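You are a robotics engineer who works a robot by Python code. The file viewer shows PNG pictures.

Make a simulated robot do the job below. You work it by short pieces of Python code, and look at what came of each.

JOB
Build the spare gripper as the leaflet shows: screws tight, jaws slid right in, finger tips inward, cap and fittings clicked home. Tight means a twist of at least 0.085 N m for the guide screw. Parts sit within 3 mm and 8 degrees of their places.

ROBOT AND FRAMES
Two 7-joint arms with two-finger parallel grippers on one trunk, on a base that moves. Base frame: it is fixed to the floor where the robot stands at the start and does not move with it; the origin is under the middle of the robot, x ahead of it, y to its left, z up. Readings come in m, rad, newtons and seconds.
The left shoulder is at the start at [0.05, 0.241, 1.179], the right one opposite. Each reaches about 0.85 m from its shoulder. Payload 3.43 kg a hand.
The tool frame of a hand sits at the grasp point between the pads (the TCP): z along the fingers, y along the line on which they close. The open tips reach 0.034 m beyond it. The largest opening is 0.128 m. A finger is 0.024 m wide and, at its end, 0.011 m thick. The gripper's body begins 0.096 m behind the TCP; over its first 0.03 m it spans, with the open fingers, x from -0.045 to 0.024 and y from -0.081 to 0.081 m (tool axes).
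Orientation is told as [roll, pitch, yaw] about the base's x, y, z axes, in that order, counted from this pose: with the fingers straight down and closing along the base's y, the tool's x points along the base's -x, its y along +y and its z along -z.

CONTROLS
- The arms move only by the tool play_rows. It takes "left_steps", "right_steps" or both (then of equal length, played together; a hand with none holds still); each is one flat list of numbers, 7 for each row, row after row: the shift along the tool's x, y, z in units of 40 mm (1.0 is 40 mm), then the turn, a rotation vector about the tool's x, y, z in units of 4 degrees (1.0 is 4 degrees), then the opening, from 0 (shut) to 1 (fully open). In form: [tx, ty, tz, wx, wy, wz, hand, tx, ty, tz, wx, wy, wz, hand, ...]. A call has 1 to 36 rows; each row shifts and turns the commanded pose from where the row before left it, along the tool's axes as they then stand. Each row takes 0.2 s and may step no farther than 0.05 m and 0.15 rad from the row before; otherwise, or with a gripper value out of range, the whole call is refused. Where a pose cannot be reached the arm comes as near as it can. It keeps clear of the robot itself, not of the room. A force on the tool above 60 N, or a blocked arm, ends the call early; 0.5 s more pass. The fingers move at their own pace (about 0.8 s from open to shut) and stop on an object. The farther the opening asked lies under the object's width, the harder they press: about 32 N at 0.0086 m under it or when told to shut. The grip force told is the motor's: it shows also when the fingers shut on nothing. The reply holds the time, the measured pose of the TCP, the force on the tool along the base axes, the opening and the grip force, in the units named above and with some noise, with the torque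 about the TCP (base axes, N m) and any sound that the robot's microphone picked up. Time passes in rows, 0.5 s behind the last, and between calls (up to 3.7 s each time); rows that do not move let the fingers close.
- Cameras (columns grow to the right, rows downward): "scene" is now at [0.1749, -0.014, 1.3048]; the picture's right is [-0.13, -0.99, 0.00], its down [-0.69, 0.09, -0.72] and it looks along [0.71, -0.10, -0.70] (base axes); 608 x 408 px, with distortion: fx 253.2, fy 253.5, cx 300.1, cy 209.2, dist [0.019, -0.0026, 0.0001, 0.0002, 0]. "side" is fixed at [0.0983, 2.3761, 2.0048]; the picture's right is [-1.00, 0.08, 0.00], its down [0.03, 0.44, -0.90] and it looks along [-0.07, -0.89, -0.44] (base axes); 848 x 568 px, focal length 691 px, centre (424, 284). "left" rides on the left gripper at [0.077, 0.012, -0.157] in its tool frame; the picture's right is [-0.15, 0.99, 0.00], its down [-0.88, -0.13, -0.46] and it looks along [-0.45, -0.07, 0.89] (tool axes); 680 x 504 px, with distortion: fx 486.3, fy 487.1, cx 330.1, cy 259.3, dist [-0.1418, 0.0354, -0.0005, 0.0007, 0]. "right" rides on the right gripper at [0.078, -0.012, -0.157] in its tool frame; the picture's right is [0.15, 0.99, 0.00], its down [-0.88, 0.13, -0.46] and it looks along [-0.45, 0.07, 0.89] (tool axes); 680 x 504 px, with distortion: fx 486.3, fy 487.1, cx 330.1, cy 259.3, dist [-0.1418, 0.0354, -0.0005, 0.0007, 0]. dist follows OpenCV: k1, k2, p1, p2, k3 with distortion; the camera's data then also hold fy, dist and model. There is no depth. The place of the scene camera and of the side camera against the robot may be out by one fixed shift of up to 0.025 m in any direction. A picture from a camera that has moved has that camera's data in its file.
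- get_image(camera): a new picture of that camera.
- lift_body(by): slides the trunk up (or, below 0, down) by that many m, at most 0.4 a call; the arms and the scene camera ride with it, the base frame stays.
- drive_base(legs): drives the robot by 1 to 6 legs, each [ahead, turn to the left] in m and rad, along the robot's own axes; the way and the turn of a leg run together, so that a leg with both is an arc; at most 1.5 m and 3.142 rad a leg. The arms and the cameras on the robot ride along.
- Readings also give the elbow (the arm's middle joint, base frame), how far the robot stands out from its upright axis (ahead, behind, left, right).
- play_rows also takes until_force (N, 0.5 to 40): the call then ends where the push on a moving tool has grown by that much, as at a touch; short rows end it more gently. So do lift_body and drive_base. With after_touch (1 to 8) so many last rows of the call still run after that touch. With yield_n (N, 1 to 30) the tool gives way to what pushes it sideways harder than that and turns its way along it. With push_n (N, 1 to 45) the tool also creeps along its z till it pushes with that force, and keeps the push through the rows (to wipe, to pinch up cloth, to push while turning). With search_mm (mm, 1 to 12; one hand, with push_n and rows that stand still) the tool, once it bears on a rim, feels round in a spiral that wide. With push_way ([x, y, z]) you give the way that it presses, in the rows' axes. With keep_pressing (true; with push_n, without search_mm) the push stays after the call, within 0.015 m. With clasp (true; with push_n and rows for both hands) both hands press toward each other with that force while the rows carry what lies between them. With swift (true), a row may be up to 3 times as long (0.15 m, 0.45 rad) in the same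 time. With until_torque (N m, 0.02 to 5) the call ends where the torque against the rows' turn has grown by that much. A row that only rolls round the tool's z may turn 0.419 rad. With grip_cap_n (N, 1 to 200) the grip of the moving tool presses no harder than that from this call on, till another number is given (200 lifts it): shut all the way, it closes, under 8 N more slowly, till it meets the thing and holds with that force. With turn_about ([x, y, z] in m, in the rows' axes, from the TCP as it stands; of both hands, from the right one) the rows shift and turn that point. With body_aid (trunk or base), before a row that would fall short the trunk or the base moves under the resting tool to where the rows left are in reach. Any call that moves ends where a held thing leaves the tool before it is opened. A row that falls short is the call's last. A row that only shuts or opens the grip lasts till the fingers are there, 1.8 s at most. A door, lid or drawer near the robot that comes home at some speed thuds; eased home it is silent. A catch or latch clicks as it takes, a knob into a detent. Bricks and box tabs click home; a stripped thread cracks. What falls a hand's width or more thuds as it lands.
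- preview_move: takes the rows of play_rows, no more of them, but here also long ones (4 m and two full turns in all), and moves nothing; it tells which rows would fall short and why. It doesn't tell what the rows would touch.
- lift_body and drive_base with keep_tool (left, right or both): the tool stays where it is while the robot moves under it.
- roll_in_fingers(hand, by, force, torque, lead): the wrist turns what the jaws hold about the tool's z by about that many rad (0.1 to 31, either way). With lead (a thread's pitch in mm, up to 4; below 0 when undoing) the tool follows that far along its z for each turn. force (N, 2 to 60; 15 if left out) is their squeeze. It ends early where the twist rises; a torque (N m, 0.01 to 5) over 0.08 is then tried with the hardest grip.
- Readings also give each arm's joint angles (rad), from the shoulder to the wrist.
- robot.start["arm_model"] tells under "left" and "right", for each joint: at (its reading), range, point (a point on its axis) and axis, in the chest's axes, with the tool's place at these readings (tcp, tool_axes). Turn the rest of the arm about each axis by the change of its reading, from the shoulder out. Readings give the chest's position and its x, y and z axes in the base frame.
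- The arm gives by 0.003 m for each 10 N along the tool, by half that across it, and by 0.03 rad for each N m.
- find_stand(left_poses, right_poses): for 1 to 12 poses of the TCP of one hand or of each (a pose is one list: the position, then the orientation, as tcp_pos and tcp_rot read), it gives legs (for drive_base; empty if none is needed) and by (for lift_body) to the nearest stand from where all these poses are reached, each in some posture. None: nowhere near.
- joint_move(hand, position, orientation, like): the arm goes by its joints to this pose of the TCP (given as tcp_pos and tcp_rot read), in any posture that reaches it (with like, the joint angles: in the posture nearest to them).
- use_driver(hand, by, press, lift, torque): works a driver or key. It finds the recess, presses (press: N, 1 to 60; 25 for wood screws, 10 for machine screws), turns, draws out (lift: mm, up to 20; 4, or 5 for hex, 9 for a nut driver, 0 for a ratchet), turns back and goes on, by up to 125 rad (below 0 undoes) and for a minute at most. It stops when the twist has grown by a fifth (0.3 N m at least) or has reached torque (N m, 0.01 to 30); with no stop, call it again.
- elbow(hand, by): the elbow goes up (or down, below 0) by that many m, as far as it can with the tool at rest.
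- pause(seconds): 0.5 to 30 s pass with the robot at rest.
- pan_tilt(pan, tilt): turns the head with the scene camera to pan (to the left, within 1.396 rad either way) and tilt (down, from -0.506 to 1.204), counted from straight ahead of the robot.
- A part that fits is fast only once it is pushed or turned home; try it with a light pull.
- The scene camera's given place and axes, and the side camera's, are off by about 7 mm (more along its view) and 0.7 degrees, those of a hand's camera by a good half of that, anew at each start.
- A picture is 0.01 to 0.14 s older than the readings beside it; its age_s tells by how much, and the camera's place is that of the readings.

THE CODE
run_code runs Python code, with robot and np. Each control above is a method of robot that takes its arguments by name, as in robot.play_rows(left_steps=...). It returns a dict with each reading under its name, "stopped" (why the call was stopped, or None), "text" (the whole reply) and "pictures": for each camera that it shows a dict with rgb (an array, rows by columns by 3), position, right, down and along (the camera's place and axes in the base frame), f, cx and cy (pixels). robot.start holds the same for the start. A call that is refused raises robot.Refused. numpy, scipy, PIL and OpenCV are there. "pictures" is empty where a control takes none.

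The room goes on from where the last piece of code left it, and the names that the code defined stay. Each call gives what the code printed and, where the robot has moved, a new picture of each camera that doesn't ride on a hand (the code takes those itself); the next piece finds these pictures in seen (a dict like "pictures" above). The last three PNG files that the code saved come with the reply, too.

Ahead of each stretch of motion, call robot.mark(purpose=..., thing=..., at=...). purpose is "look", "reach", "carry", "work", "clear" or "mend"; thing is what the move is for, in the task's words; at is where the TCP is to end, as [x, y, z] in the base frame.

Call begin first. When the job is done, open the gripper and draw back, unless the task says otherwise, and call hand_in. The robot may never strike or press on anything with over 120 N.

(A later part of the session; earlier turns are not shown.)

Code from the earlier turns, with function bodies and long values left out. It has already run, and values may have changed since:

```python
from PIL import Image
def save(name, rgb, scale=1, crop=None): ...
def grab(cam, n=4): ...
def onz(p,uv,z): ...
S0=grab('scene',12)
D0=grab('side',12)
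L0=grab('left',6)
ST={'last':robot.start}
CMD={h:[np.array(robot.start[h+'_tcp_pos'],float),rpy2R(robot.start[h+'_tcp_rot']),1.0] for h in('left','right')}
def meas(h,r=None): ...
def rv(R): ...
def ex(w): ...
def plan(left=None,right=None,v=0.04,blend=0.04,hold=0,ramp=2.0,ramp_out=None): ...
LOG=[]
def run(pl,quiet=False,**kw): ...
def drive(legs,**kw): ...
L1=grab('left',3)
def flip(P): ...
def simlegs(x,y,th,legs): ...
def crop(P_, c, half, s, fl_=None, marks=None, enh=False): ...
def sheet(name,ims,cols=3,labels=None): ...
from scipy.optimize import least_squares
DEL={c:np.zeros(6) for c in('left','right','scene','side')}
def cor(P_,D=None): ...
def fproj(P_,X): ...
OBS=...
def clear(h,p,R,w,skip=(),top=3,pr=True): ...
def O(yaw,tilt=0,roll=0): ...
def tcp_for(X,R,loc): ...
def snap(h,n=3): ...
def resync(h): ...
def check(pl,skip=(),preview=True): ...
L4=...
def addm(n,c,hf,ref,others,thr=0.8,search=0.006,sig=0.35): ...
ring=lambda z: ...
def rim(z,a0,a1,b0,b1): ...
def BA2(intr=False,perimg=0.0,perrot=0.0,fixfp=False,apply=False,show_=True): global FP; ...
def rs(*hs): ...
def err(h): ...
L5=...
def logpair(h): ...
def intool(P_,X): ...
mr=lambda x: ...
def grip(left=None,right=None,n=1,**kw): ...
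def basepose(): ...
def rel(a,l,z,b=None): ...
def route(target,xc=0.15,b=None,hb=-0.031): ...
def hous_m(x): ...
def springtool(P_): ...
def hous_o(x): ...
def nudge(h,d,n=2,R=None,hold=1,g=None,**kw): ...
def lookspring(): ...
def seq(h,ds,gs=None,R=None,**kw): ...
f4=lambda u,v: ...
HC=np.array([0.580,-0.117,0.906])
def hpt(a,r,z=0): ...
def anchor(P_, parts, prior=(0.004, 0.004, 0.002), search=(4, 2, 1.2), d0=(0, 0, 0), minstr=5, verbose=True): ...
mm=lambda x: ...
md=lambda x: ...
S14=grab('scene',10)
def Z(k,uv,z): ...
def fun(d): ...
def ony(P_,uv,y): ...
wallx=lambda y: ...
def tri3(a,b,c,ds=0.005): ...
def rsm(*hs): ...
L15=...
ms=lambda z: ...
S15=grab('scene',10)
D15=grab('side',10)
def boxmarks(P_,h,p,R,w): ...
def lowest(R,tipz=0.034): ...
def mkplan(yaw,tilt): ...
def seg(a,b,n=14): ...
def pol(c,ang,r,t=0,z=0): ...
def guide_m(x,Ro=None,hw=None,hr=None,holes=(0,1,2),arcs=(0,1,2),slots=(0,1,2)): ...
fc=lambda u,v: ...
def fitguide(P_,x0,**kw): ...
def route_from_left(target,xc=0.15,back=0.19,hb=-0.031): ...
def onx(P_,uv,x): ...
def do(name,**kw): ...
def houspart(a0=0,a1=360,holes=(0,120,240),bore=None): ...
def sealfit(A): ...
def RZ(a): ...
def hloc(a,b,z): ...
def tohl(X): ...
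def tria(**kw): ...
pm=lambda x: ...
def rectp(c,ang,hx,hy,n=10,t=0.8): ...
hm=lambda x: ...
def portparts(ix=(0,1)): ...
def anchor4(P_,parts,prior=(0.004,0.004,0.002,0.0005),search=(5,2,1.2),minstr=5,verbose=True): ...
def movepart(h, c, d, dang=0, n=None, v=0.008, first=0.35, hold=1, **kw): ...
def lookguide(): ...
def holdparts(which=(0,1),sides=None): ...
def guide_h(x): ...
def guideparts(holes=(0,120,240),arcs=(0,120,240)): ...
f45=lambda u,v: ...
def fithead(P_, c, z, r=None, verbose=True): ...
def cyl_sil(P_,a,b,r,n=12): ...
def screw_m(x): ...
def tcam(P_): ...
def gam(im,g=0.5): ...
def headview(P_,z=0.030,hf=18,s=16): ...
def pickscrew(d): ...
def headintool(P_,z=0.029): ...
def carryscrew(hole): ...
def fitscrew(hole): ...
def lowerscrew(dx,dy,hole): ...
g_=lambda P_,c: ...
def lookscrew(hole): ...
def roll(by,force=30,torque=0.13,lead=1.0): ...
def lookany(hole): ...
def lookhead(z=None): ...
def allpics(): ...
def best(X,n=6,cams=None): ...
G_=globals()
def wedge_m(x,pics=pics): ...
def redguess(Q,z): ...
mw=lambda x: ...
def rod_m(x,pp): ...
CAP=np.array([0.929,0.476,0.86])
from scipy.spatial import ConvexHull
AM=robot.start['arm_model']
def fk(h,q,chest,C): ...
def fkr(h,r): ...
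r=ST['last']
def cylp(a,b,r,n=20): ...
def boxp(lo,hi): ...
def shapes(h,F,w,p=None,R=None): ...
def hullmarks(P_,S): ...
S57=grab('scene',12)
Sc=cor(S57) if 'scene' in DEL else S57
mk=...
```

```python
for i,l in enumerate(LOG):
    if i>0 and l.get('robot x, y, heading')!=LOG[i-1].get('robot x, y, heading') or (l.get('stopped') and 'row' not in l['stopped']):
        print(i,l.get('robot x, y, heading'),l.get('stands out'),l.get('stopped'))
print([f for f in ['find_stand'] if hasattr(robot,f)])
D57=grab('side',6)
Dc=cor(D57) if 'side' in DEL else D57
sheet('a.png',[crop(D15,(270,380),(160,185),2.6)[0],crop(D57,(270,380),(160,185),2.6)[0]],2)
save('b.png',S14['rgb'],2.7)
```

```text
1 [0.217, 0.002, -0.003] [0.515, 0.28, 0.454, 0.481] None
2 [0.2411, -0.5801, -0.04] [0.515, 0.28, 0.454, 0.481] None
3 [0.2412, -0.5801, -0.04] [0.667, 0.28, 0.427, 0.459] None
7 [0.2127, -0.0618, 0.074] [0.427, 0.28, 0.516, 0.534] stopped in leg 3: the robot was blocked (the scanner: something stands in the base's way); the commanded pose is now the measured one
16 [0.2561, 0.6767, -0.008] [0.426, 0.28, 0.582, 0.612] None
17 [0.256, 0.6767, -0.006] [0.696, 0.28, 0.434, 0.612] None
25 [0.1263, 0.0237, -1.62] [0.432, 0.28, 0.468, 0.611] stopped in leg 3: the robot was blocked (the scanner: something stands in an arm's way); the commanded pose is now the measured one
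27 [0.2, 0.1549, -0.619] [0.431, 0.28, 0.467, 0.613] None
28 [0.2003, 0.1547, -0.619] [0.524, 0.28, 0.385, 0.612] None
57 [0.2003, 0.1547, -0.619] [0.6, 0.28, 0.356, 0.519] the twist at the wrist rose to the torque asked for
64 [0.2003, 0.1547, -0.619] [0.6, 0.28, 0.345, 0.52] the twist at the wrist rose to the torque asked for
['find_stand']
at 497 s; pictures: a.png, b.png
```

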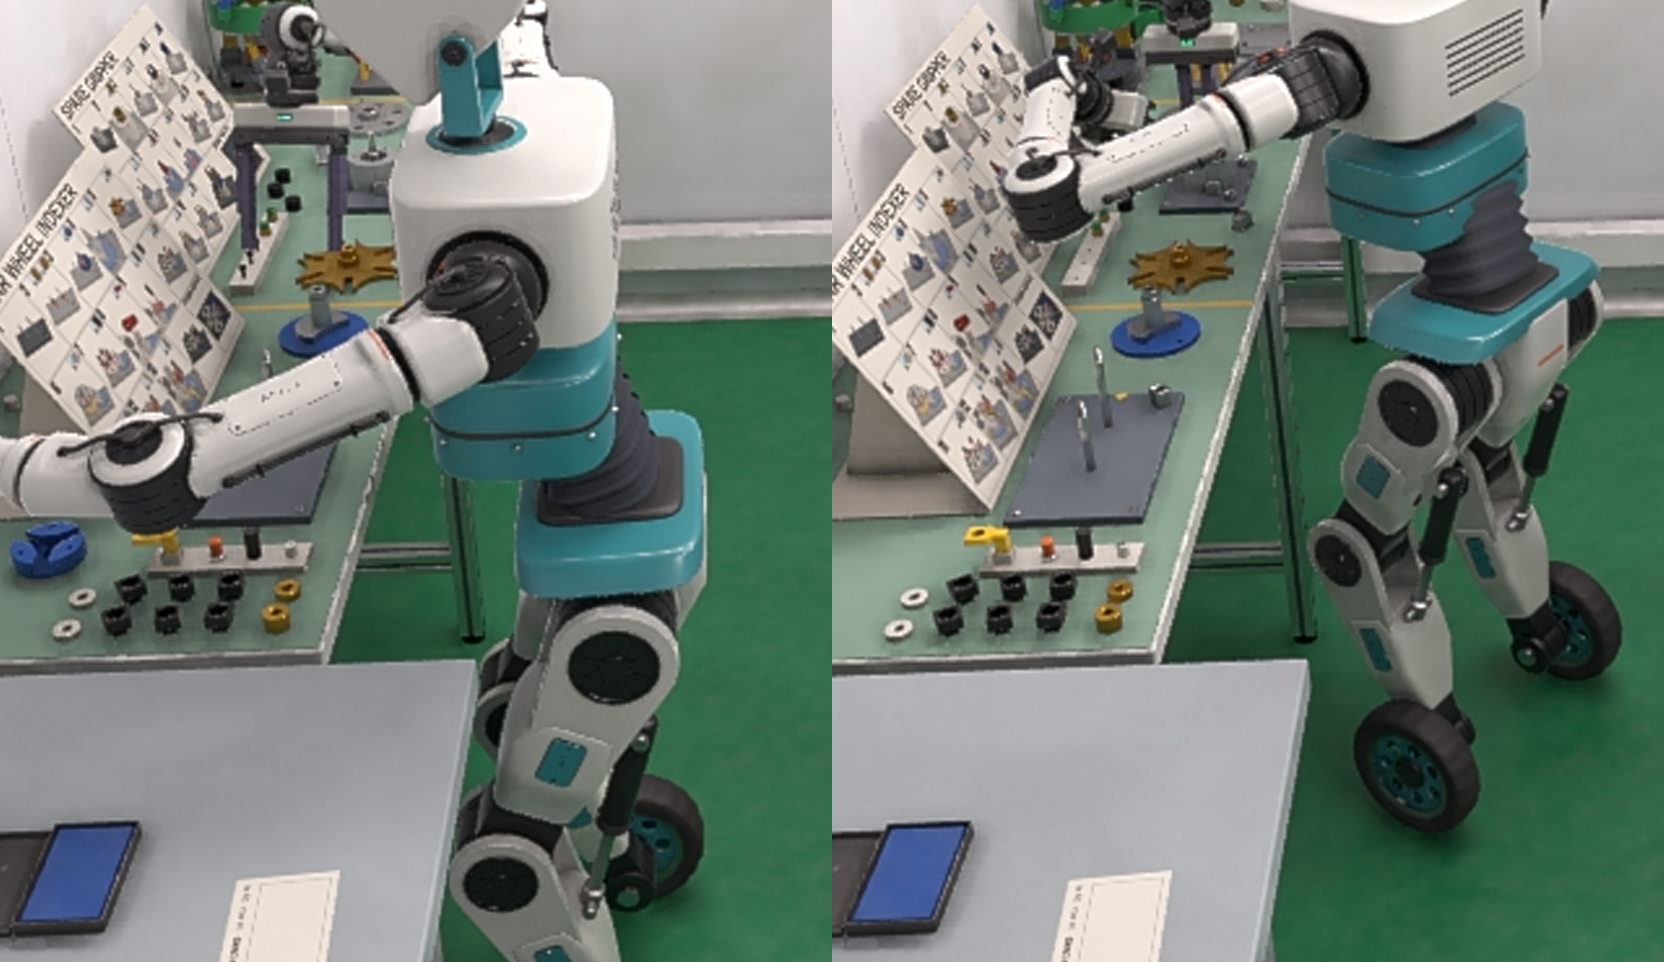

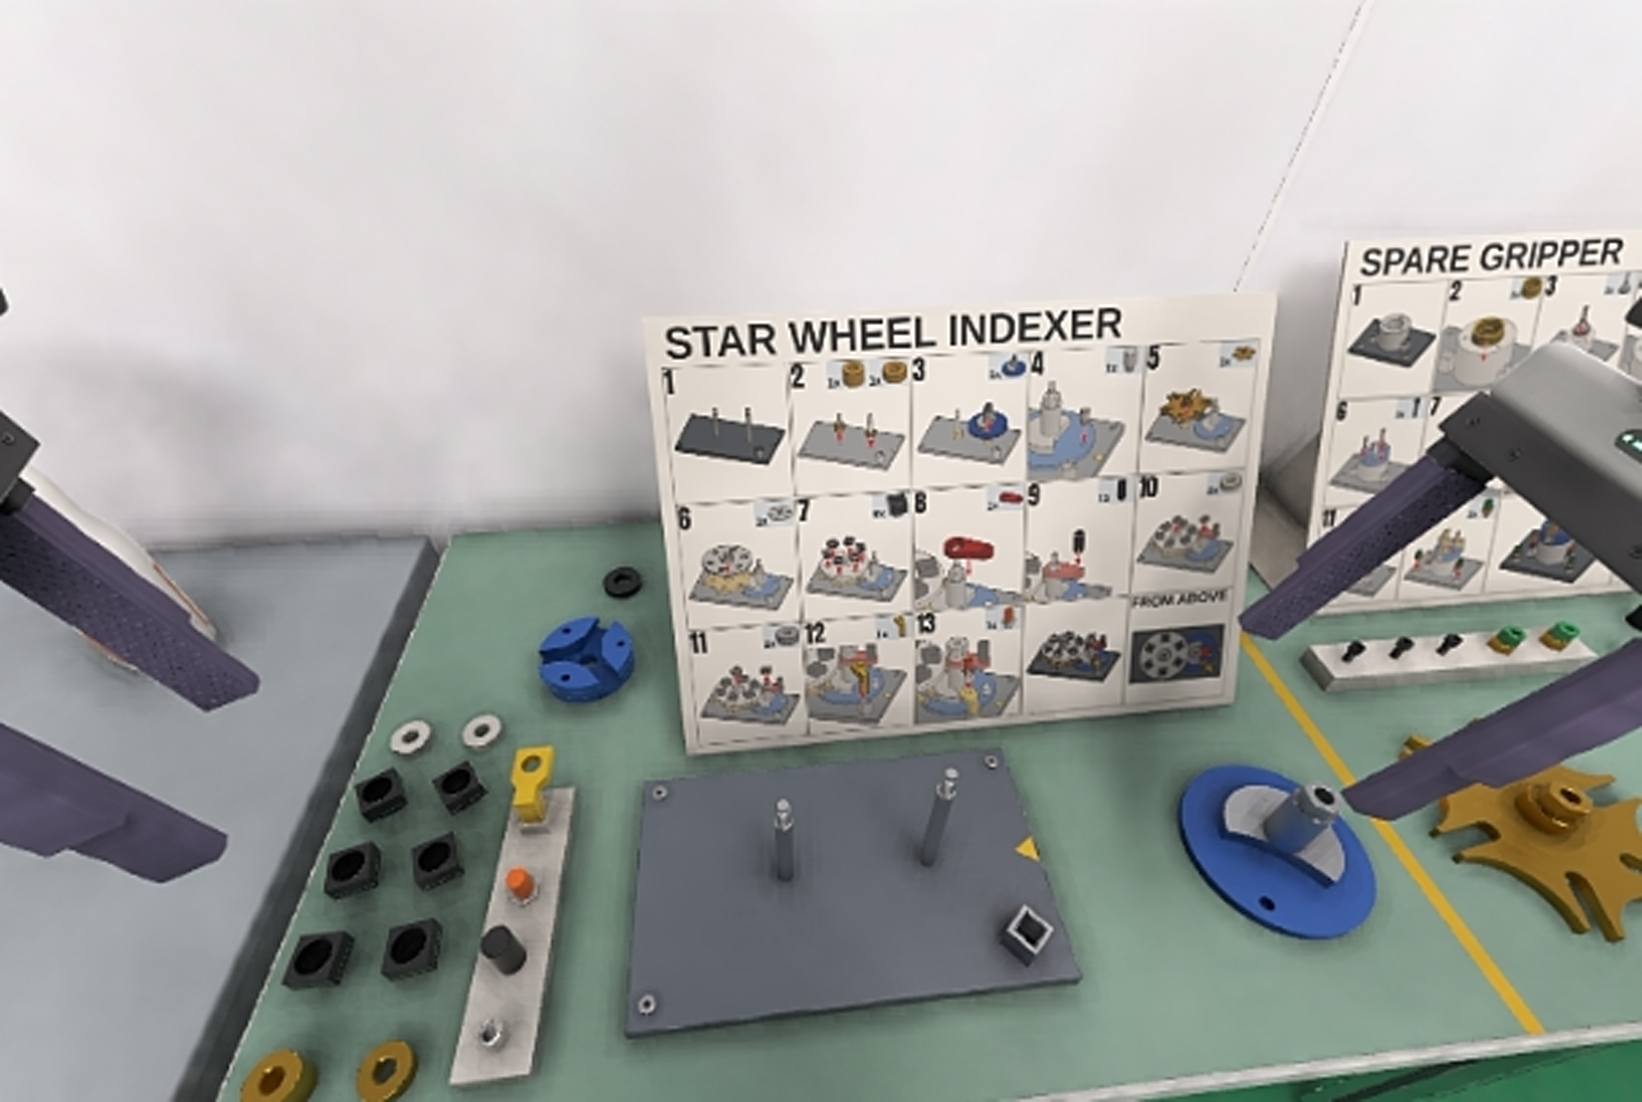

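```python
def ik(h,p,R,chest,C,q0,elz=None,w_el=1.0):
    lo,hi=np.array(AM[h]['range']).T
    def f(q):
        F=fk(h,q,chest,C); out=[(F['p']-p)*10,rv(F['R'].T@R)*3,(q-q0)*0.002]
        if elz is not None: out.append([(F['pts'][3][2]-elz)*w_el*0.3])
        return np.concatenate(out)
    so=least_squares(f,np.clip(q0,lo+0.03,hi-0.03),bounds=(lo+0.02,hi-0.02)); F=fk(h,so.x,chest,C)
    return so.x,F,float(np.linalg.norm(F['p']-p))
def chestof(b,z): return np.array([b[0],b[1],z]),RZ(b[2]).T
def qpts(a,b,c,d,s=0.005):
    a,b,c,d=map(np.array,(a,b,c,d)); n=int(max(np.linalg.norm(b-a),np.linalg.norm(c-d))/s)+2; m=int(max(np.linalg.norm(d-a),np.linalg.norm(c-b))/s)+2
    u,v=np.meshgrid(np.linspace(0,1,n),np.linspace(0,1,m)); u=u.reshape(-1,1); v=v.reshape(-1,1)
    return (1-u)*(1-v)*a+u*(1-v)*b+u*v*c+(1-u)*v*d
STAR=[np.array(x) for x in[(0.693,0.29,0.85),(0.702,0.711,0.85),(0.850,0.711,1.114),(0.841,0.29,1.114)]]
def mkchan():
    global CH
    CH={'star':qpts(*STAR,0.004),'gL':qpts((0.70,0.625,0.85),(0.879,0.625,0.85),(0.819,0.625,1.057),(0.818,0.625,1.057),0.003),'gR':qpts((0.695,0.372,0.85),(0.874,0.372,0.85),(0.814,0.372,1.057),(0.813,0.372,1.057),0.004),
        'bottle':OBS['bottle'],'rackL':OBS['rackL'],'pins':OBS['pins']}
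mkchan()
def sd_box(Y,lo,hi):
    q=np.maximum(np.array(lo)-Y,Y-np.array(hi)); return np.linalg.norm(np.maximum(q,0),axis=1)+np.minimum(q.max(1),0)
def sd_cyl(X,a,b,r):
    u=b-a; L=np.linalg.norm(u); u=u/L; t=(X-a)@u; rad=np.linalg.norm(X-a-t[:,None]*u,axis=1); ra,rb=(r,r) if np.isscalar(r) else r
    q=np.c_[rad-(ra+(rb-ra)*np.clip(t/L,0,1)),np.abs(t-L/2)-L/2]; return np.linalg.norm(np.maximum(q,0),axis=1)+np.minimum(q.max(1),0)
def tboxes(h,w):
    s=1 if h=='left' else -1
    B={'body':((-0.024,-0.060,-0.148),(0.024,0.060,-0.096)),'motor':((-0.045,-0.02,-0.148),(0,0.02,-0.096)),'cam':((0.06,s*0.012-0.017,-0.192),(0.100,s*0.012+0.017,-0.150)),'brk':((0.03,s*0.005-0.01,-0.195),(0.07,s*0.005+0.012,-0.16))}
    for sg in(1,-1):
        for nm,z0,z1,t in(('tip',0.005,0.034,0.012),('fin',-0.096,0.005,0.018)):
            y=sorted([sg*w/2,sg*(w/2+t)]); B[nm+'+-'[sg<0]]=((-0.012,y[0],z0),(0.012,y[1],z1))
    return B
def elbowpos(p,R,sh,elz,side=1,Lu=None,Lf=None):
    wc=p-R[:,2]*0.236; d=wc-sh; D=np.linalg.norm(d); u=d/D; Lu=0.3108; Lf=0.3006
    if D>Lu+Lf-0.002: return wc,None
    a=(Lu*Lu-Lf*Lf+D*D)/(2*D); rr=np.sqrt(Lu*Lu-a*a); c=sh+a*u; e1=np.cross([0,0,1],u); e1/=np.linalg.norm(e1); e2=np.cross(u,e1)
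    s=np.clip((elz-c[2])/(rr*e2[2]),-0.95,0.95); return wc,c+rr*(side*e1*np.sqrt(1-s*s)+e2*s)
def clr(h,p,R,w,el=None,sh=None,obs=None,bench=False):
    obs=CH if obs is None else obs; out={}; wc=p-R[:,2]*0.236
    cy={'flange':(p-R[:,2]*0.148,p-R[:,2]*0.215,0.034)}
    if el is not None:
        u=(el-wc)/np.linalg.norm(el-wc); a6=np.cross(R[:,2],u); a6/=np.linalg.norm(a6)+1e-9
        cy.update(wrist=(wc-a6*0.037,wc+a6*0.037,0.031),fore=(wc+u*0.03,el,(0.038,0.046)))
        if sh is not None: cy['upper']=(el,sh,0.05)
    B=tboxes(h,w)
    for n,X in obs.items():
        X1=X[np.linalg.norm(X-(p-R[:,2]*0.09),axis=1)<0.2]
        if len(X1):
            Y=(X1-p)@R
            for k,(lo,hi) in B.items(): out[k,n]=sd_box(Y,lo,hi).min()
        for k,(a,b,r_) in cy.items(): out[k,n]=sd_cyl(X,a,b,r_).min()
        if el is not None: out['elbow',n]=np.linalg.norm(X-el,axis=1).min()-0.062
    for k,(lo,hi) in B.items():
        V=p+boxp(lo,hi)@R.T; out[k,'wall']=(wallx(V[:,1])-V[:,0]).min()
        if bench and not k.startswith('tip'): out[k,'bench']=V[:,2].min()-0.85
    for k,(a,b,r_) in cy.items(): V=cylp(a,b,r_); out[k,'wall']=(wallx(V[:,1])-V[:,0]).min()
    return out
def top(o,n=4): return [(k[0]+'/'+k[1],round(float(v)*1e3,1)) for k,v in sorted(o.items(),key=lambda kv:kv[1])[:n]]
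def shoulder(b,z,h='left'): return rel(0.05,0.2412 if h=='left' else -0.2412,z,b)
from scipy.optimize import minimize
def cappose(v,cap=CAP):
    yaw,tilt,off=v; R=O(yaw,tilt); corner=np.array([cap[0],cap[1],0.853])
    s=R[:,2].copy(); s[2]=0; s/=np.linalg.norm(s); cl=R[:,1]*np.sign(R[0,1])
    return tcp_for(corner+s*0.003-cl*off,R,(-0.012,0,0.034)),R,2*(abs(off)+0.0095+0.005)
for b in [(0.25,0.73,-0.7),(0.27,0.68,-0.6),(0.25,0.68,-0.5),(0.25,0.68,-0.3)]:
  for elz in(1.04,1.11,1.17):
    sh=shoulder(np.array(b),1.175)
    def cost(v):
        p,R,w=cappose([v[0],v[1],v[2]/1e3]); wc,el=elbowpos(p,R,sh,elz)
        if el is None: return 1
        o=np.array(list(clr('left',p,R,w,el).values())); return 0.002*np.log(np.exp(-o/0.002).sum())
    so=minimize(cost,[89,50,25],method='Nelder-Mead',options=dict(xatol=0.2,fatol=1e-4,initial_simplex=[[89,50,25],[93,50,25],[89,54,25],[89,50,30]]))
    p,R,w=cappose([so.x[0],so.x[1],so.x[2]/1e3]); wc,el=elbowpos(p,R,sh,elz)
    print(b,elz,so.x.round(1),'wc',wc.round(3),'el',None if el is None else el.round(3),top(clr('left',p,R,w,el)))
```

```text
(0.25, 0.73, -0.7) 1.04 [98.3 54.1 16.7] wc [0.882 0.68  1.021] el [0.719 0.932 1.04 ] [('fin-/wall', 6.8), ('body/gL', 7.5), ('fore/star', 8.1), ('body/wall', 8.6)]
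(0.25, 0.73, -0.7) 1.11 [99.2 55.1 14.4] wc [0.881 0.683 1.017] el [0.743 0.933 1.11 ] [('body/gL', 6.6), ('fin-/wall', 7.0), ('fore/star', 7.4), ('body/wall', 7.9)]
(0.25, 0.73, -0.7) 1.17 [100.   57.   10.5] wc [0.881 0.688 1.01 ] el [0.753 0.908 1.17 ] [('body/gL', 4.0), ('fore/star', 4.8), ('body/wall', 5.9), ('fin-/wall', 7.5)]
(0.27, 0.68, -0.6) 1.04 [99.8 55.1 13.5] wc [0.88  0.682 1.017] el [0.715 0.933 1.04 ] [('body/gL', 7.2), ('fin-/wall', 7.2), ('body/wall', 7.9), ('fore/star', 8.1)]
(0.27, 0.68, -0.6) 1.11 [99.  55.1 14.7] wc [0.882 0.683 1.017] el [0.74  0.931 1.11 ] [('body/gL', 6.3), ('fin-/wall', 7.0), ('fore/star', 7.1), ('body/wall', 7.9)]
(0.27, 0.68, -0.6) 1.17 [100.1  57.   10.3] wc [0.881 0.688 1.01 ] el [0.753 0.908 1.17 ] [('body/gL', 4.2), ('fore/star', 4.5), ('body/wall', 6.0), ('fin-/wall', 7.5)]
(0.25, 0.68, -0.5) 1.04 [100.6  57.    9.8] wc [0.879 0.687 1.01 ] el [0.685 0.915 1.04 ] [('body/gL', 4.6), ('fore/star', 5.5), ('body/wall', 6.4), ('fin-/wall', 7.6)]
(0.25, 0.68, -0.5) 1.11 [101.7  57.9   6.3] wc [0.878 0.689 1.007] el [0.71  0.916 1.11 ] [('body/gL', 4.0), ('fore/star', 4.9), ('body/wall', 5.2), ('fin-/wall', 8.0)]
(0.25, 0.68, -0.5) 1.17 [100.8  60.    6.6] wc [0.88  0.695 0.999] el [0.72  0.883 1.17 ] [('body/gL', 0.7), ('fore/star', 2.0), ('body/wall', 4.7), ('fin-/wall', 8.1)]
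(0.25, 0.68, -0.3) 1.04 [103.9  60.8   0. ] wc [0.874 0.696 0.995] el [0.649 0.89  1.04 ] [('body/gL', 1.3), ('fore/star', 2.3), ('body/wall', 4.1), ('flange/gL', 7.5)]
(0.25, 0.68, -0.3) 1.11 [96.1 58.3 13.9] wc [0.892 0.694 1.005] el [0.672 0.87  1.11 ] [('fore/star', -1.0), ('body/gL', -0.6), ('body/wall', 3.3), ('fin-/wall', 6.6)]
(0.25, 0.68, -0.3) 1.17 [88.7 63.4 18.6] wc [0.915 0.709 0.985] el [0.659 0.807 1.108] [('body/gL', -4.4), ('body/wall', -3.6), ('fore/star', -2.7), ('fin-/wall', 5.2)]
at 497 s; pictures: none, as the robot has not moved
```

```python
sheet('a.png',[crop(D0,(300,440),(100,128),4)[0],crop(D57,(300,440),(100,128),4)[0]],2)
Dc=cor(D57) if 'side' in DEL else D57
for uv,z in [((291.5,441),0),((312.5,326),0),((235,446),0.85),((293,449.5),0.83),((293,449.5),0.85),((292,449.5),0.80)]: print(uv,z,onz(Dc,uv,z).round(3))
print(DEL.keys())
for k in('S0','S1','S4','S8'): print(k,G_[k]['position'].round(3),G_[k]['along'].round(2))
save('b.png',S0['rgb'],2.6)
```

```text
(291.5, 441) 0 [ 0.517 -0.112  0.   ]
(312.5, 326) 0 [ 0.495 -1.143  0.   ]
(235, 446) 0.85 [0.48  0.962 0.85 ]
(293, 449.5) 0.83 [0.337 0.963 0.83 ]
(293, 449.5) 0.85 [0.333 0.988 0.85 ]
(292, 449.5) 0.8 [0.346 0.926 0.8  ]
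dict_keys(['left', 'right', 'scene', 'side'])
S0 [ 0.175 -0.014  1.305] [ 0.71 -0.1  -0.7 ]
S1 [ 0.392 -0.015  1.305] [ 0.71 -0.1  -0.7 ]
S4 [ 0.418 -0.602  1.306] [ 0.71 -0.13 -0.7 ]
S8 [ 0.386 -0.062  1.308] [ 0.72 -0.04 -0.7 ]
at 497 s; pictures: a.png, b.png
```

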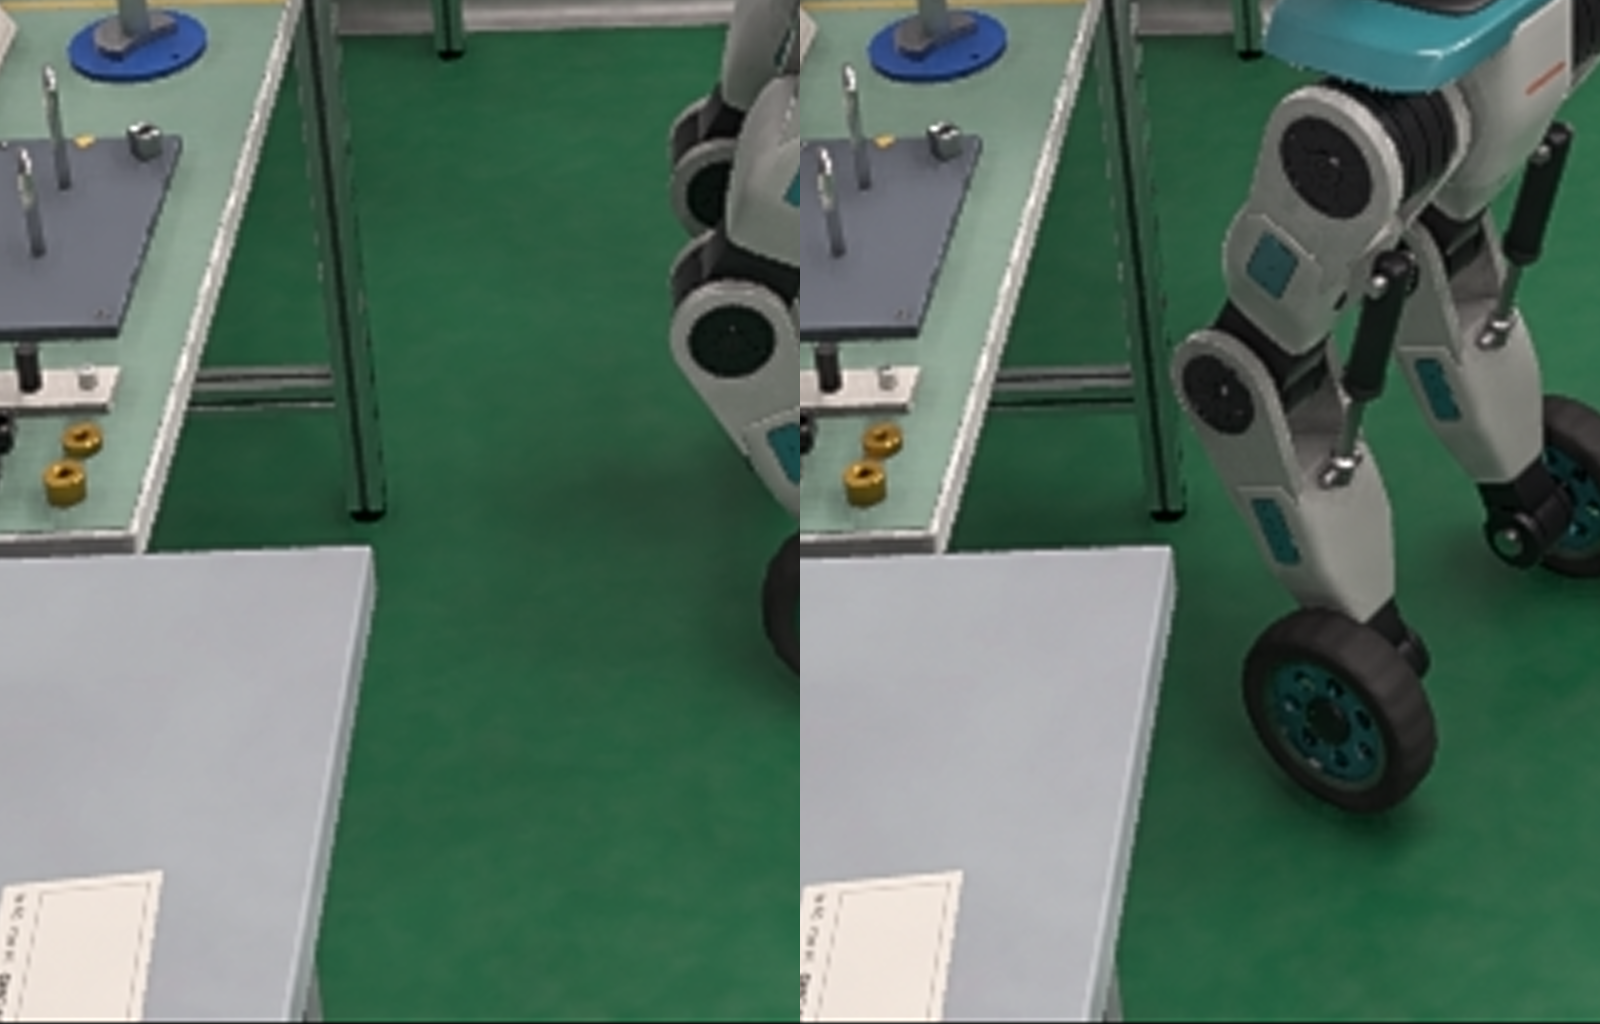

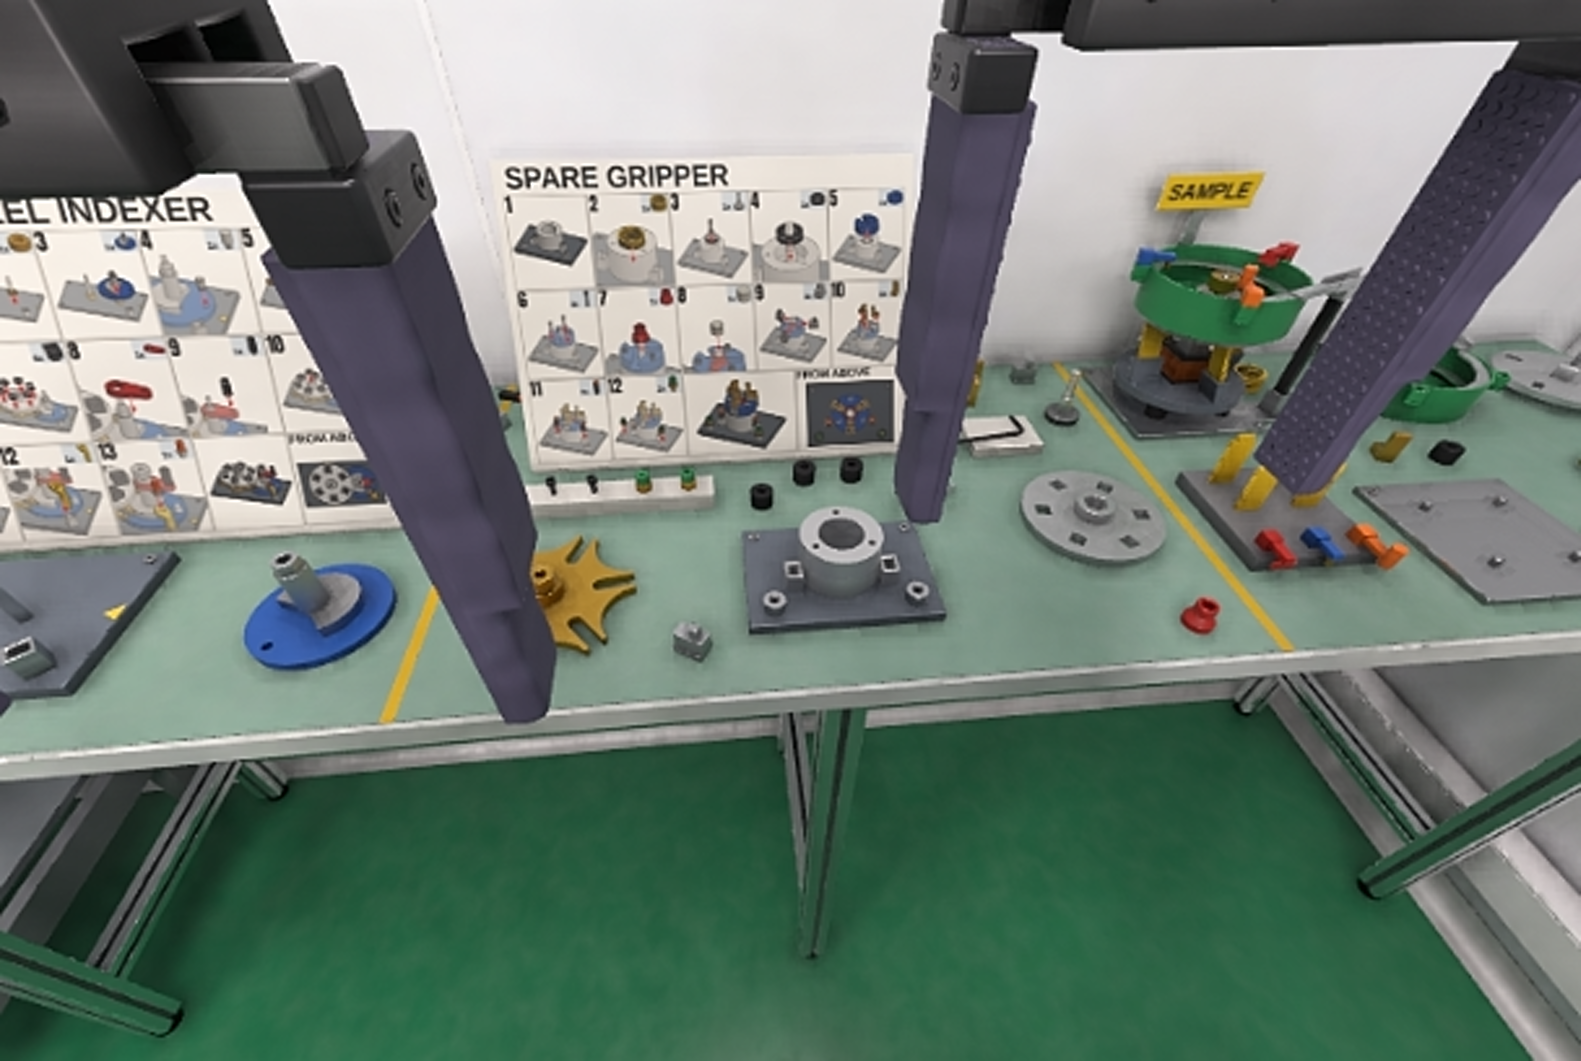

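```python
print(onz(cor(S0),(172/2.6,1022/2.6),0.0).round(3),onz(cor(S0),(810/2.6,950/2.6),0.0).round(3))
def mkchan(star=None,gy=0.625,gfoot=0.879,gapex=(0.819,1.057)):
    global CH
    st=STAR if star is None else star; st=[np.array(s) for s in st]
    lerp=lambda a,b,t:a+(b-a)*t
    CH={'star':np.r_[seg(st[1],st[2],100),seg(st[2],st[3],120),qpts(lerp(st[0],st[3],0.5),lerp(st[1],st[2],0.5),st[2],st[3],0.012)],
        'gL':np.r_[seg((gfoot,gy,0.85),(gapex[0],gy,gapex[1]),110),seg((gfoot-0.01,gy,0.85),(gapex[0]-0.005,gy,gapex[1]-0.015),40)],'gR':seg((0.874,0.372,0.85),(0.814,0.372,1.057),60),'bottle':OBS['bottle'][::3]}
mkchan()
BL=np.array([0.265,0.70,-0.75]); shL=shoulder(BL,1.175); print(shL)
def wpose(v):  # wrist x,y,z, yaw, tilt, roll
    R=O(v[3],v[4],v[5] if len(v)>5 else 0); return np.array(v[:3])+R[:,2]*0.236,R
def worst(p,R,w,elzs=(1.07,1.14),sh=None):
    o={}
    for elz in elzs:
        wc,el=elbowpos(p,R,shL if sh is None else sh,elz)
        for k,v in clr('left',p,R,w,el).items(): o[k]=min(o.get(k,9),v)
    return o
def soft(o,s=0.002): o=np.array(list(o.values())); return s*np.log(np.exp(-np.minimum(o,0.03)/s).sum())
so=minimize(lambda v:soft(worst(*cappose([v[0],v[1],v[2]/1e3]))),[98,54,16],method='Nelder-Mead',options=dict(xatol=0.2,fatol=1e-4,initial_simplex=[[98,54,16],[101,54,16],[98,57,16],[98,54,20]]))
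p,R,w=cappose([so.x[0],so.x[1],so.x[2]/1e3]); print(so.x,p,w,p-R[:,2]*0.236,top(worst(p,R,w),6))
for wy in(0.85,0.79,0.76,0.73,0.70):
    f=lambda v:soft(worst(*wpose([v[0]/1e3,wy,v[1]/1e3,v[2],v[3]]),0.03))+2e-6*(v[3]-85)**2+1e-5*(v[2]-89)**2
    x0=np.array([900,1050,89,88.]); s2=minimize(f,x0,method='Nelder-Mead',options=dict(xatol=0.3,fatol=1e-4,initial_simplex=np.r_[[x0],x0+np.diag([4,8,3,5])]))
    print(wy,s2.x.round(1),top(worst(*wpose([s2.x[0]/1e3,wy,s2.x[1]/1e3,s2.x[2],s2.x[3]]),0.03)))
for tl in(85,78,70,62):
    f=lambda v:soft(worst(*wpose([v[0]/1e3,v[1]/1e3,v[2]/1e3,v[3],tl]),0.05))+1e-6*(v[2]-1030)**2
    x0=np.array([892,688,1030,94.]); s2=minimize(f,x0,method='Nelder-Mead',options=dict(xatol=0.3,fatol=1e-4,initial_simplex=np.r_[[x0],x0+np.diag([4,4,8,3])]))
    print(tl,s2.x.round(1),top(worst(*wpose([*(s2.x[:3]/1e3),s2.x[3],tl]),0.05)))
```

```text
[0.529 0.908 0.   ] [ 0.5   -0.113  0.   ]
[0.466  0.8424 1.175 ]
[98.6318 54.8129 15.3728] [0.9111 0.4914 0.8824] 0.059745601876371596 [0.8822 0.6821 1.0184] [('body/gL', 6.5), ('fin-/wall', 6.9), ('fore/star', 7.3), ('body/wall', 7.9), ('tip-/wall', 8.7), ('motor/gL', 12.7)]
0.85 [867.7 980.2  98.   95.5] [('body/wall', 25.2), ('fin+/gL', 26.0), ('body/star', 27.0), ('fin-/wall', 35.9)]
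0.79 [892.9 980.   88.7 103.4] [('body/wall', 20.7), ('fin+/gL', 21.9), ('body/star', 22.2), ('body/gL', 24.4)]
0.76 [ 902.5 1049.1   88.7   90. ] [('body/wall', 10.5), ('body/gL', 10.9), ('body/star', 13.3), ('cam/star', 22.4)]
0.73 [ 901.8 1049.3   88.7   89.8] [('body/wall', 10.5), ('body/gL', 10.8), ('body/star', 13.5), ('cam/star', 22.3)]
0.7 [ 893.1 1021.6   90.3   92.5] [('body/gL', 13.9), ('body/wall', 14.7), ('cam/star', 15.5), ('body/star', 19.4)]
85 [ 901.8  681.  1001.1   82.2] [('body/wall', 19.5), ('fore/star', 19.7), ('flange/gL', 20.6), ('body/gL', 21.1)]
78 [ 902.   679.1 1006.6   82.3] [('fore/star', 17.6), ('body/wall', 18.7), ('body/gL', 18.8), ('flange/gL', 20.5)]
70 [ 900.9  675.8 1003.    83.8] [('fore/star', 15.9), ('body/wall', 16.8), ('body/gL', 17.6), ('flange/gL', 18.1)]
62 [ 898.2  674.  1003.4   87.3] [('fore/star', 13.7), ('body/wall', 14.5), ('body/gL', 15.1), ('flange/gL', 16.7)]
at 497 s; pictures: none, as the robot has not moved
```

```python
rsm('left','right')
p,R,g=CMD['right']; g1=0.0215/0.128
robot.mark(purpose='clear',thing='red wedge',at=rel(0.36,-0.13,1.06).round(3).tolist())
run({'right':[(p,R,g1)]},quiet=True)
pl=plan(right=[(p+[0,0,0.04],R,g1),(rel(0.36,-0.13,1.06),O(-85,10),0.25)],left=[(rel(0.40,0.17,1.04),O(75,58),0.24)],v=0.04,blend=0.02)
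if check(pl,skip=('housing',)): r=run(pl); print(r['left_elbow'],r['right_elbow'],r['stands out'])
b=basepose()
def legs_to(target,turn1,back1,fwd3,b=None):
    b=basepose() if b is None else b
    def f(v):
        l=[[back1,v[0]],[v[1],0],[fwd3,target[2]-b[2]-v[0]]]; return simlegs(*b,l)[:2]-target[:2]
    v=least_squares(f,[turn1,-0.5]).x; return [[back1,float(v[0])],[float(v[1]),0.0],[fwd3,float(target[2]-b[2]-v[0])]]
legs=legs_to(BL,-1.0,-0.08,0.07); print(legs,[simlegs(*b,legs[:k]).round(3) for k in(1,2,3)])
L58=grab('left',6); R58=grab('right',6)
sheet('a.png',[crop(L58,fproj(cor(L58),HC)[0],(100,100),4,fl_=False)[0],crop(R58,fproj(cor(R58),HC)[0],(100,100),4)[0]],2)
```

```text
left 8 rows; min clearance [(98.7, 'rod', 4, 0), (101.6, 'star', 3, 3), (101.7, 'star', 3, 2)]
right 8 rows; min clearance [(4.1, 'rod', 4, 0), (16.4, 'rod', 4, 1), (33.0, 'rod', 4, 2)]
every row is in reach
left pos [0.6295 0.0583 1.0412] rpy [-0.1 57.9 74.8] err mm [ 1.3 -0.8  1.2] F [0.2, 0.3, -0.3] T [0.02, 0.0, 0.0] w 0.0315 gf 0.1
right pos [ 0.4209 -0.1598  1.0587] rpy [  0.2   9.6 -85. ] err mm [-0.2  1.9 -1.3] F [-0.8, 0.2, -0.1] T [0.02, 0.05, -0.02] w 0.031 gf 0.1
  t 499.6 stopped: None | base [0.2003, 0.1547, -0.619] chest z 1.1726 ["left joints allow a turn about the tool's z of: [2.269, -3.665]", "right joints allow a turn about the tool's z of: [4.538, -2.094]", 'stops so far: 2']
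[0.6031, 0.5429, 1.1555] [0.1651, -0.3547, 1.2914] [0.439, 0.28, 0.612, 0.498]
[[-0.08, -1.0763712163419608], [-0.5445029667292025, 0.0], [0.07, 0.9470508098251418]] [array([ 0.173,  0.223, -1.697]), array([ 0.242,  0.763, -1.697]), array([ 0.265,  0.7  , -0.75 ])]
at 500 s; pictures: scene, side, a.png
```

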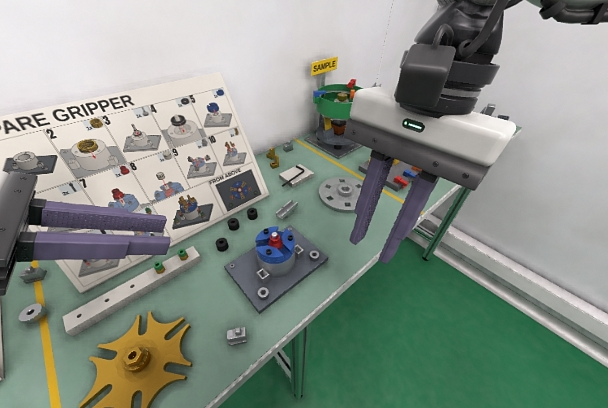

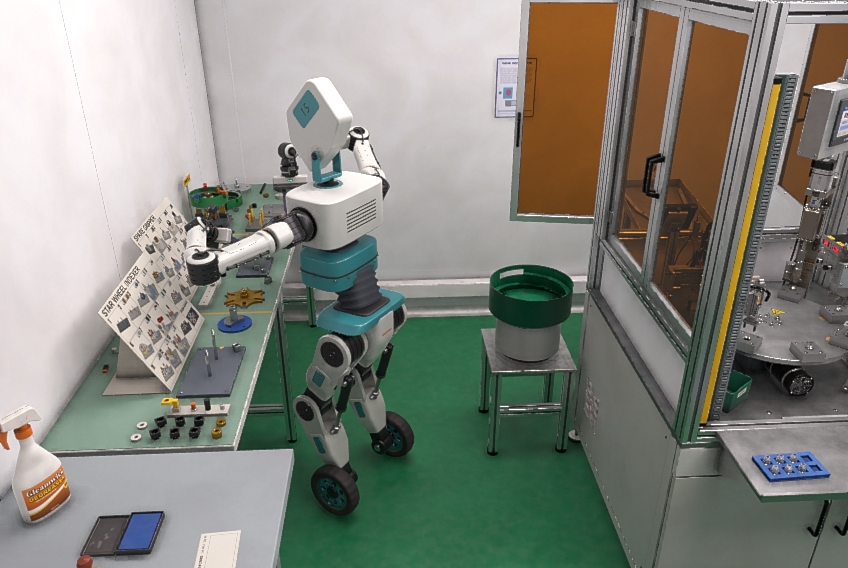

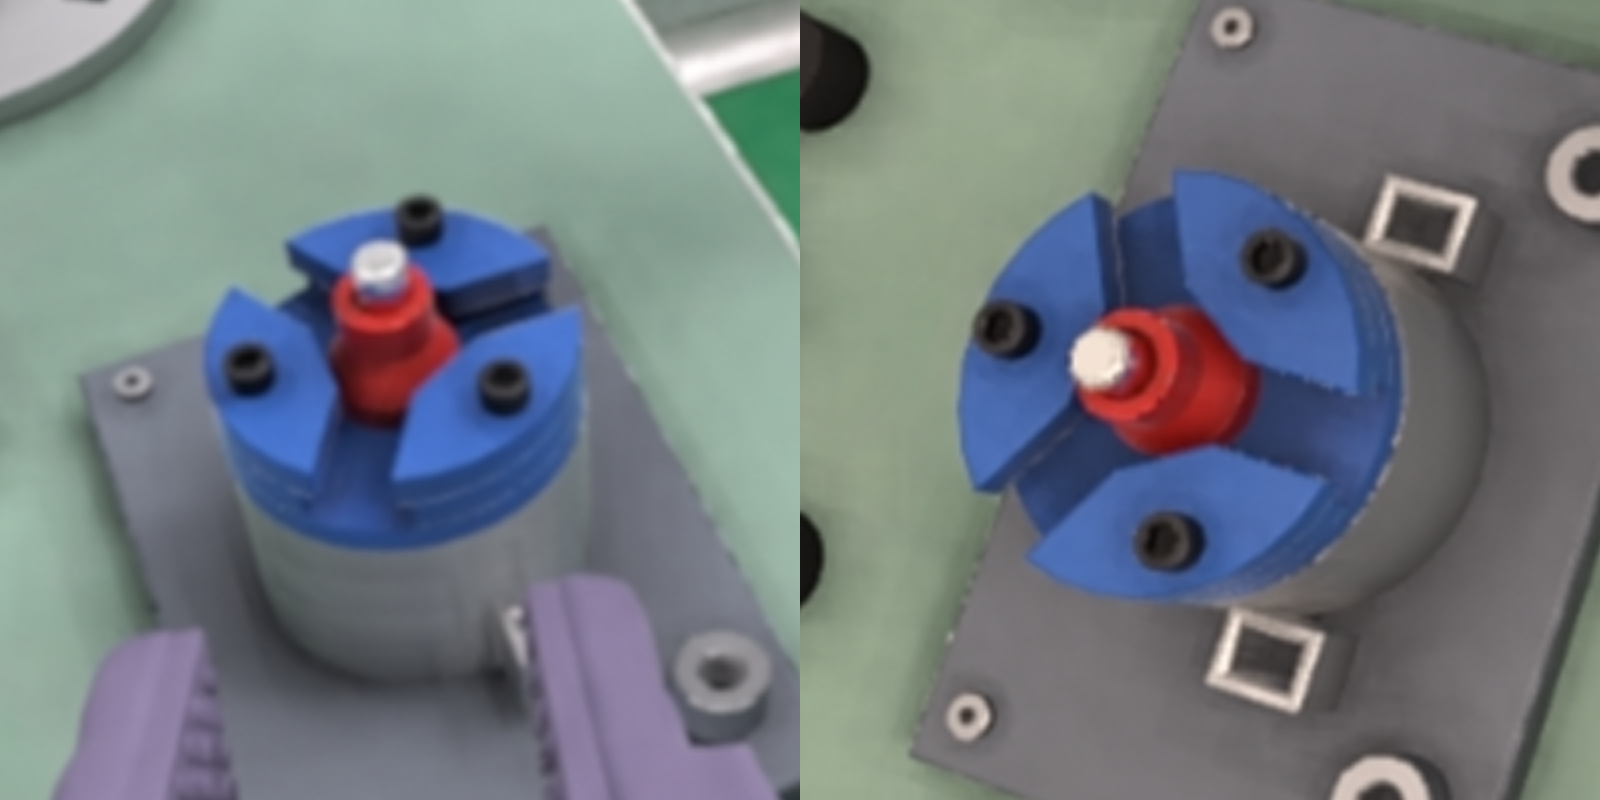

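```python
b=basepose(); Dc=cor(D57)
for z in(0.74,0.78,0.82):
    print(z,[((RZ(-b[2])@(onz(Dc,uv,z)-[b[0],b[1],0]))[:2]).round(3).tolist() for uv in[(359.2,331),(405.4,295.8),(316,320),(378,289)]])
def hipclear(legs,b=None,hip=((0.11,0.19),(0.11,-0.19),(-0.13,-0.19),(-0.13,0.19)),el=(0.10,0.55,1.155)):
    b=basepose() if b is None else b; out=[]
    for s,t in legs:
        for k in np.linspace(0,1,15):
            q=simlegs(*b,[[s*k,t*k]]); Y=(RZ(-q[2])@np.array([0.335-q[0],0.975-q[1],0]))[:2]
            hx=np.array(hip); d=np.linalg.norm(np.maximum(np.maximum(hx.min(0)-Y,Y-hx.max(0)),0))
            E=rel(*el,q); fe=min(0.465+0.03*P[1]-P[0] for P in[rel(a,l,0,q) for a,l in hip])
            out.append((d,np.hypot(q[0]-0.529,q[1]-0.908)-0.02,np.hypot(q[0]-0.38,q[1]-1.02)-0.025,np.linalg.norm(CH['star']-E,axis=1).min()-0.062,fe))
        b=simlegs(*b,[[s,t]])
    return np.array(out).min(0).round(3),b.round(3)
for f3 in(0.07,0.12,0.16):
    l=legs_to(BL,-1.0,-0.08,f3); print(f3,np.round(l,3).tolist(),simlegs(*basepose(),l[:2]).round(3),hipclear(l))
def legs4(target,f3,f4,back1=-0.08):
    b=basepose()
    def L_(v): return [[back1,float(v[0])],[float(v[1]),0.0],[f3,float(target[2]-b[2]-v[0])],[f4,0.0]]
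    return L_(least_squares(lambda v:simlegs(*b,L_(v))[:2]-target[:2],[-1,-0.5]).x)
for f3,f4 in((0.02,0.06),(0.02,0.09),(0.05,0.06)):
    l=legs4(BL,f3,f4); print(np.round(l,3).tolist(),simlegs(*basepose(),l[:2]).round(3),hipclear(l))
```

```text
0.74 [[-0.059, 0.04], [-0.053, -0.276], [0.126, 0.056], [0.073, -0.27]]
0.78 [[-0.102, 0.095], [-0.096, -0.211], [0.077, 0.11], [0.027, -0.205]]
0.82 [[-0.144, 0.15], [-0.138, -0.146], [0.029, 0.165], [-0.02, -0.14]]
0.07 [[-0.08, -1.076], [-0.545, 0.0], [0.07, 0.947]] [ 0.242  0.763 -1.697] (array([0.048, 0.301, 0.266, 0.003, 0.012]), array([ 0.265,  0.7  , -0.75 ]))
0.12 [[-0.08, -1.038], [-0.588, 0.0], [0.12, 0.908]] [ 0.223  0.808 -1.658] (array([0.037, 0.301, 0.238, 0.022, 0.013]), array([ 0.265,  0.7  , -0.75 ]))
0.16 [[-0.08, -1.009], [-0.622, 0.0], [0.16, 0.879]] [ 0.207  0.844 -1.629] (array([0.008, 0.308, 0.222, 0.041, 0.013]), array([ 0.265,  0.7  , -0.75 ]))
[[-0.08, -1.029], [-0.538, 0.0], [0.02, 0.9], [0.06, 0.0]] [ 0.214  0.759 -1.65 ] (array([0.027, 0.316, 0.284, 0.026, 0.013]), array([ 0.265,  0.7  , -0.75 ]))
[[-0.08, -0.989], [-0.557, 0.0], [0.02, 0.859], [0.09, 0.0]] [ 0.192  0.779 -1.609] (array([0.02 , 0.316, 0.281, 0.047, 0.013]), array([ 0.265,  0.7  , -0.75 ]))
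[[-0.08, -1.007], [-0.564, 0.0], [0.05, 0.878], [0.06, 0.0]] [ 0.203  0.786 -1.628] (array([0.021, 0.316, 0.269, 0.038, 0.013]), array([ 0.265,  0.7  , -0.75 ]))
at 500 s; pictures: none, as the robot has not moved
```

```python
BL=np.array([0.272,0.688,-0.75]); l=legs4(BL,0.02,0.10); print(np.round(l,3).tolist(),simlegs(*basepose(),l[:2]).round(3),hipclear(l,hip=((0.05,0.16),(0.05,-0.16),(-0.145,-0.16),(-0.145,0.16))))
robot.mark(purpose='reach',thing='cap',at=[0.911,0.491,0.883])
r=drive(l); print(r['left_elbow'],r['left_joint angles'])
```

```text
[[-0.08, -0.989], [-0.552, 0.0], [0.02, 0.859], [0.1, 0.0]] [ 0.191  0.774 -1.609] (array([0.036, 0.318, 0.285, 0.047, 0.07 ]), array([ 0.272,  0.688, -0.75 ]))
left pos [0.6859 0.5132 1.0398] rpy [-0.1 57.9 66.4] err mm [0. 0. 0.] F [-0.1, 0.0, 0.7] T [0.01, 0.0, -0.01] w 0.0315 gf 0.1
right pos [0.4495 0.3279 1.0583] rpy [  0.1   9.6 -93.6] err mm [0. 0. 0.] F [0.3, -0.8, 0.3] T [-0.01, 0.01, 0.01] w 0.031 gf 0.1
  t 508.5 stopped: None | base [0.2786, 0.67, -0.768] chest z 1.1728 ['stops so far: 2']
stands out [0.44, 0.28, 0.612, 0.497] chest [0.2795, 0.67, 1.1728] [[0.7192, -0.6948, -0.0004], [0.6948, 0.7192, 0.0], [0.0003, -0.0002, 1.0]]
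[0.7287, 0.9938, 1.1559] [1.009, 1.464, -1.004, 2.232, -1.019, 0.745, -0.721]
at 508 s; pictures: scene, side
```

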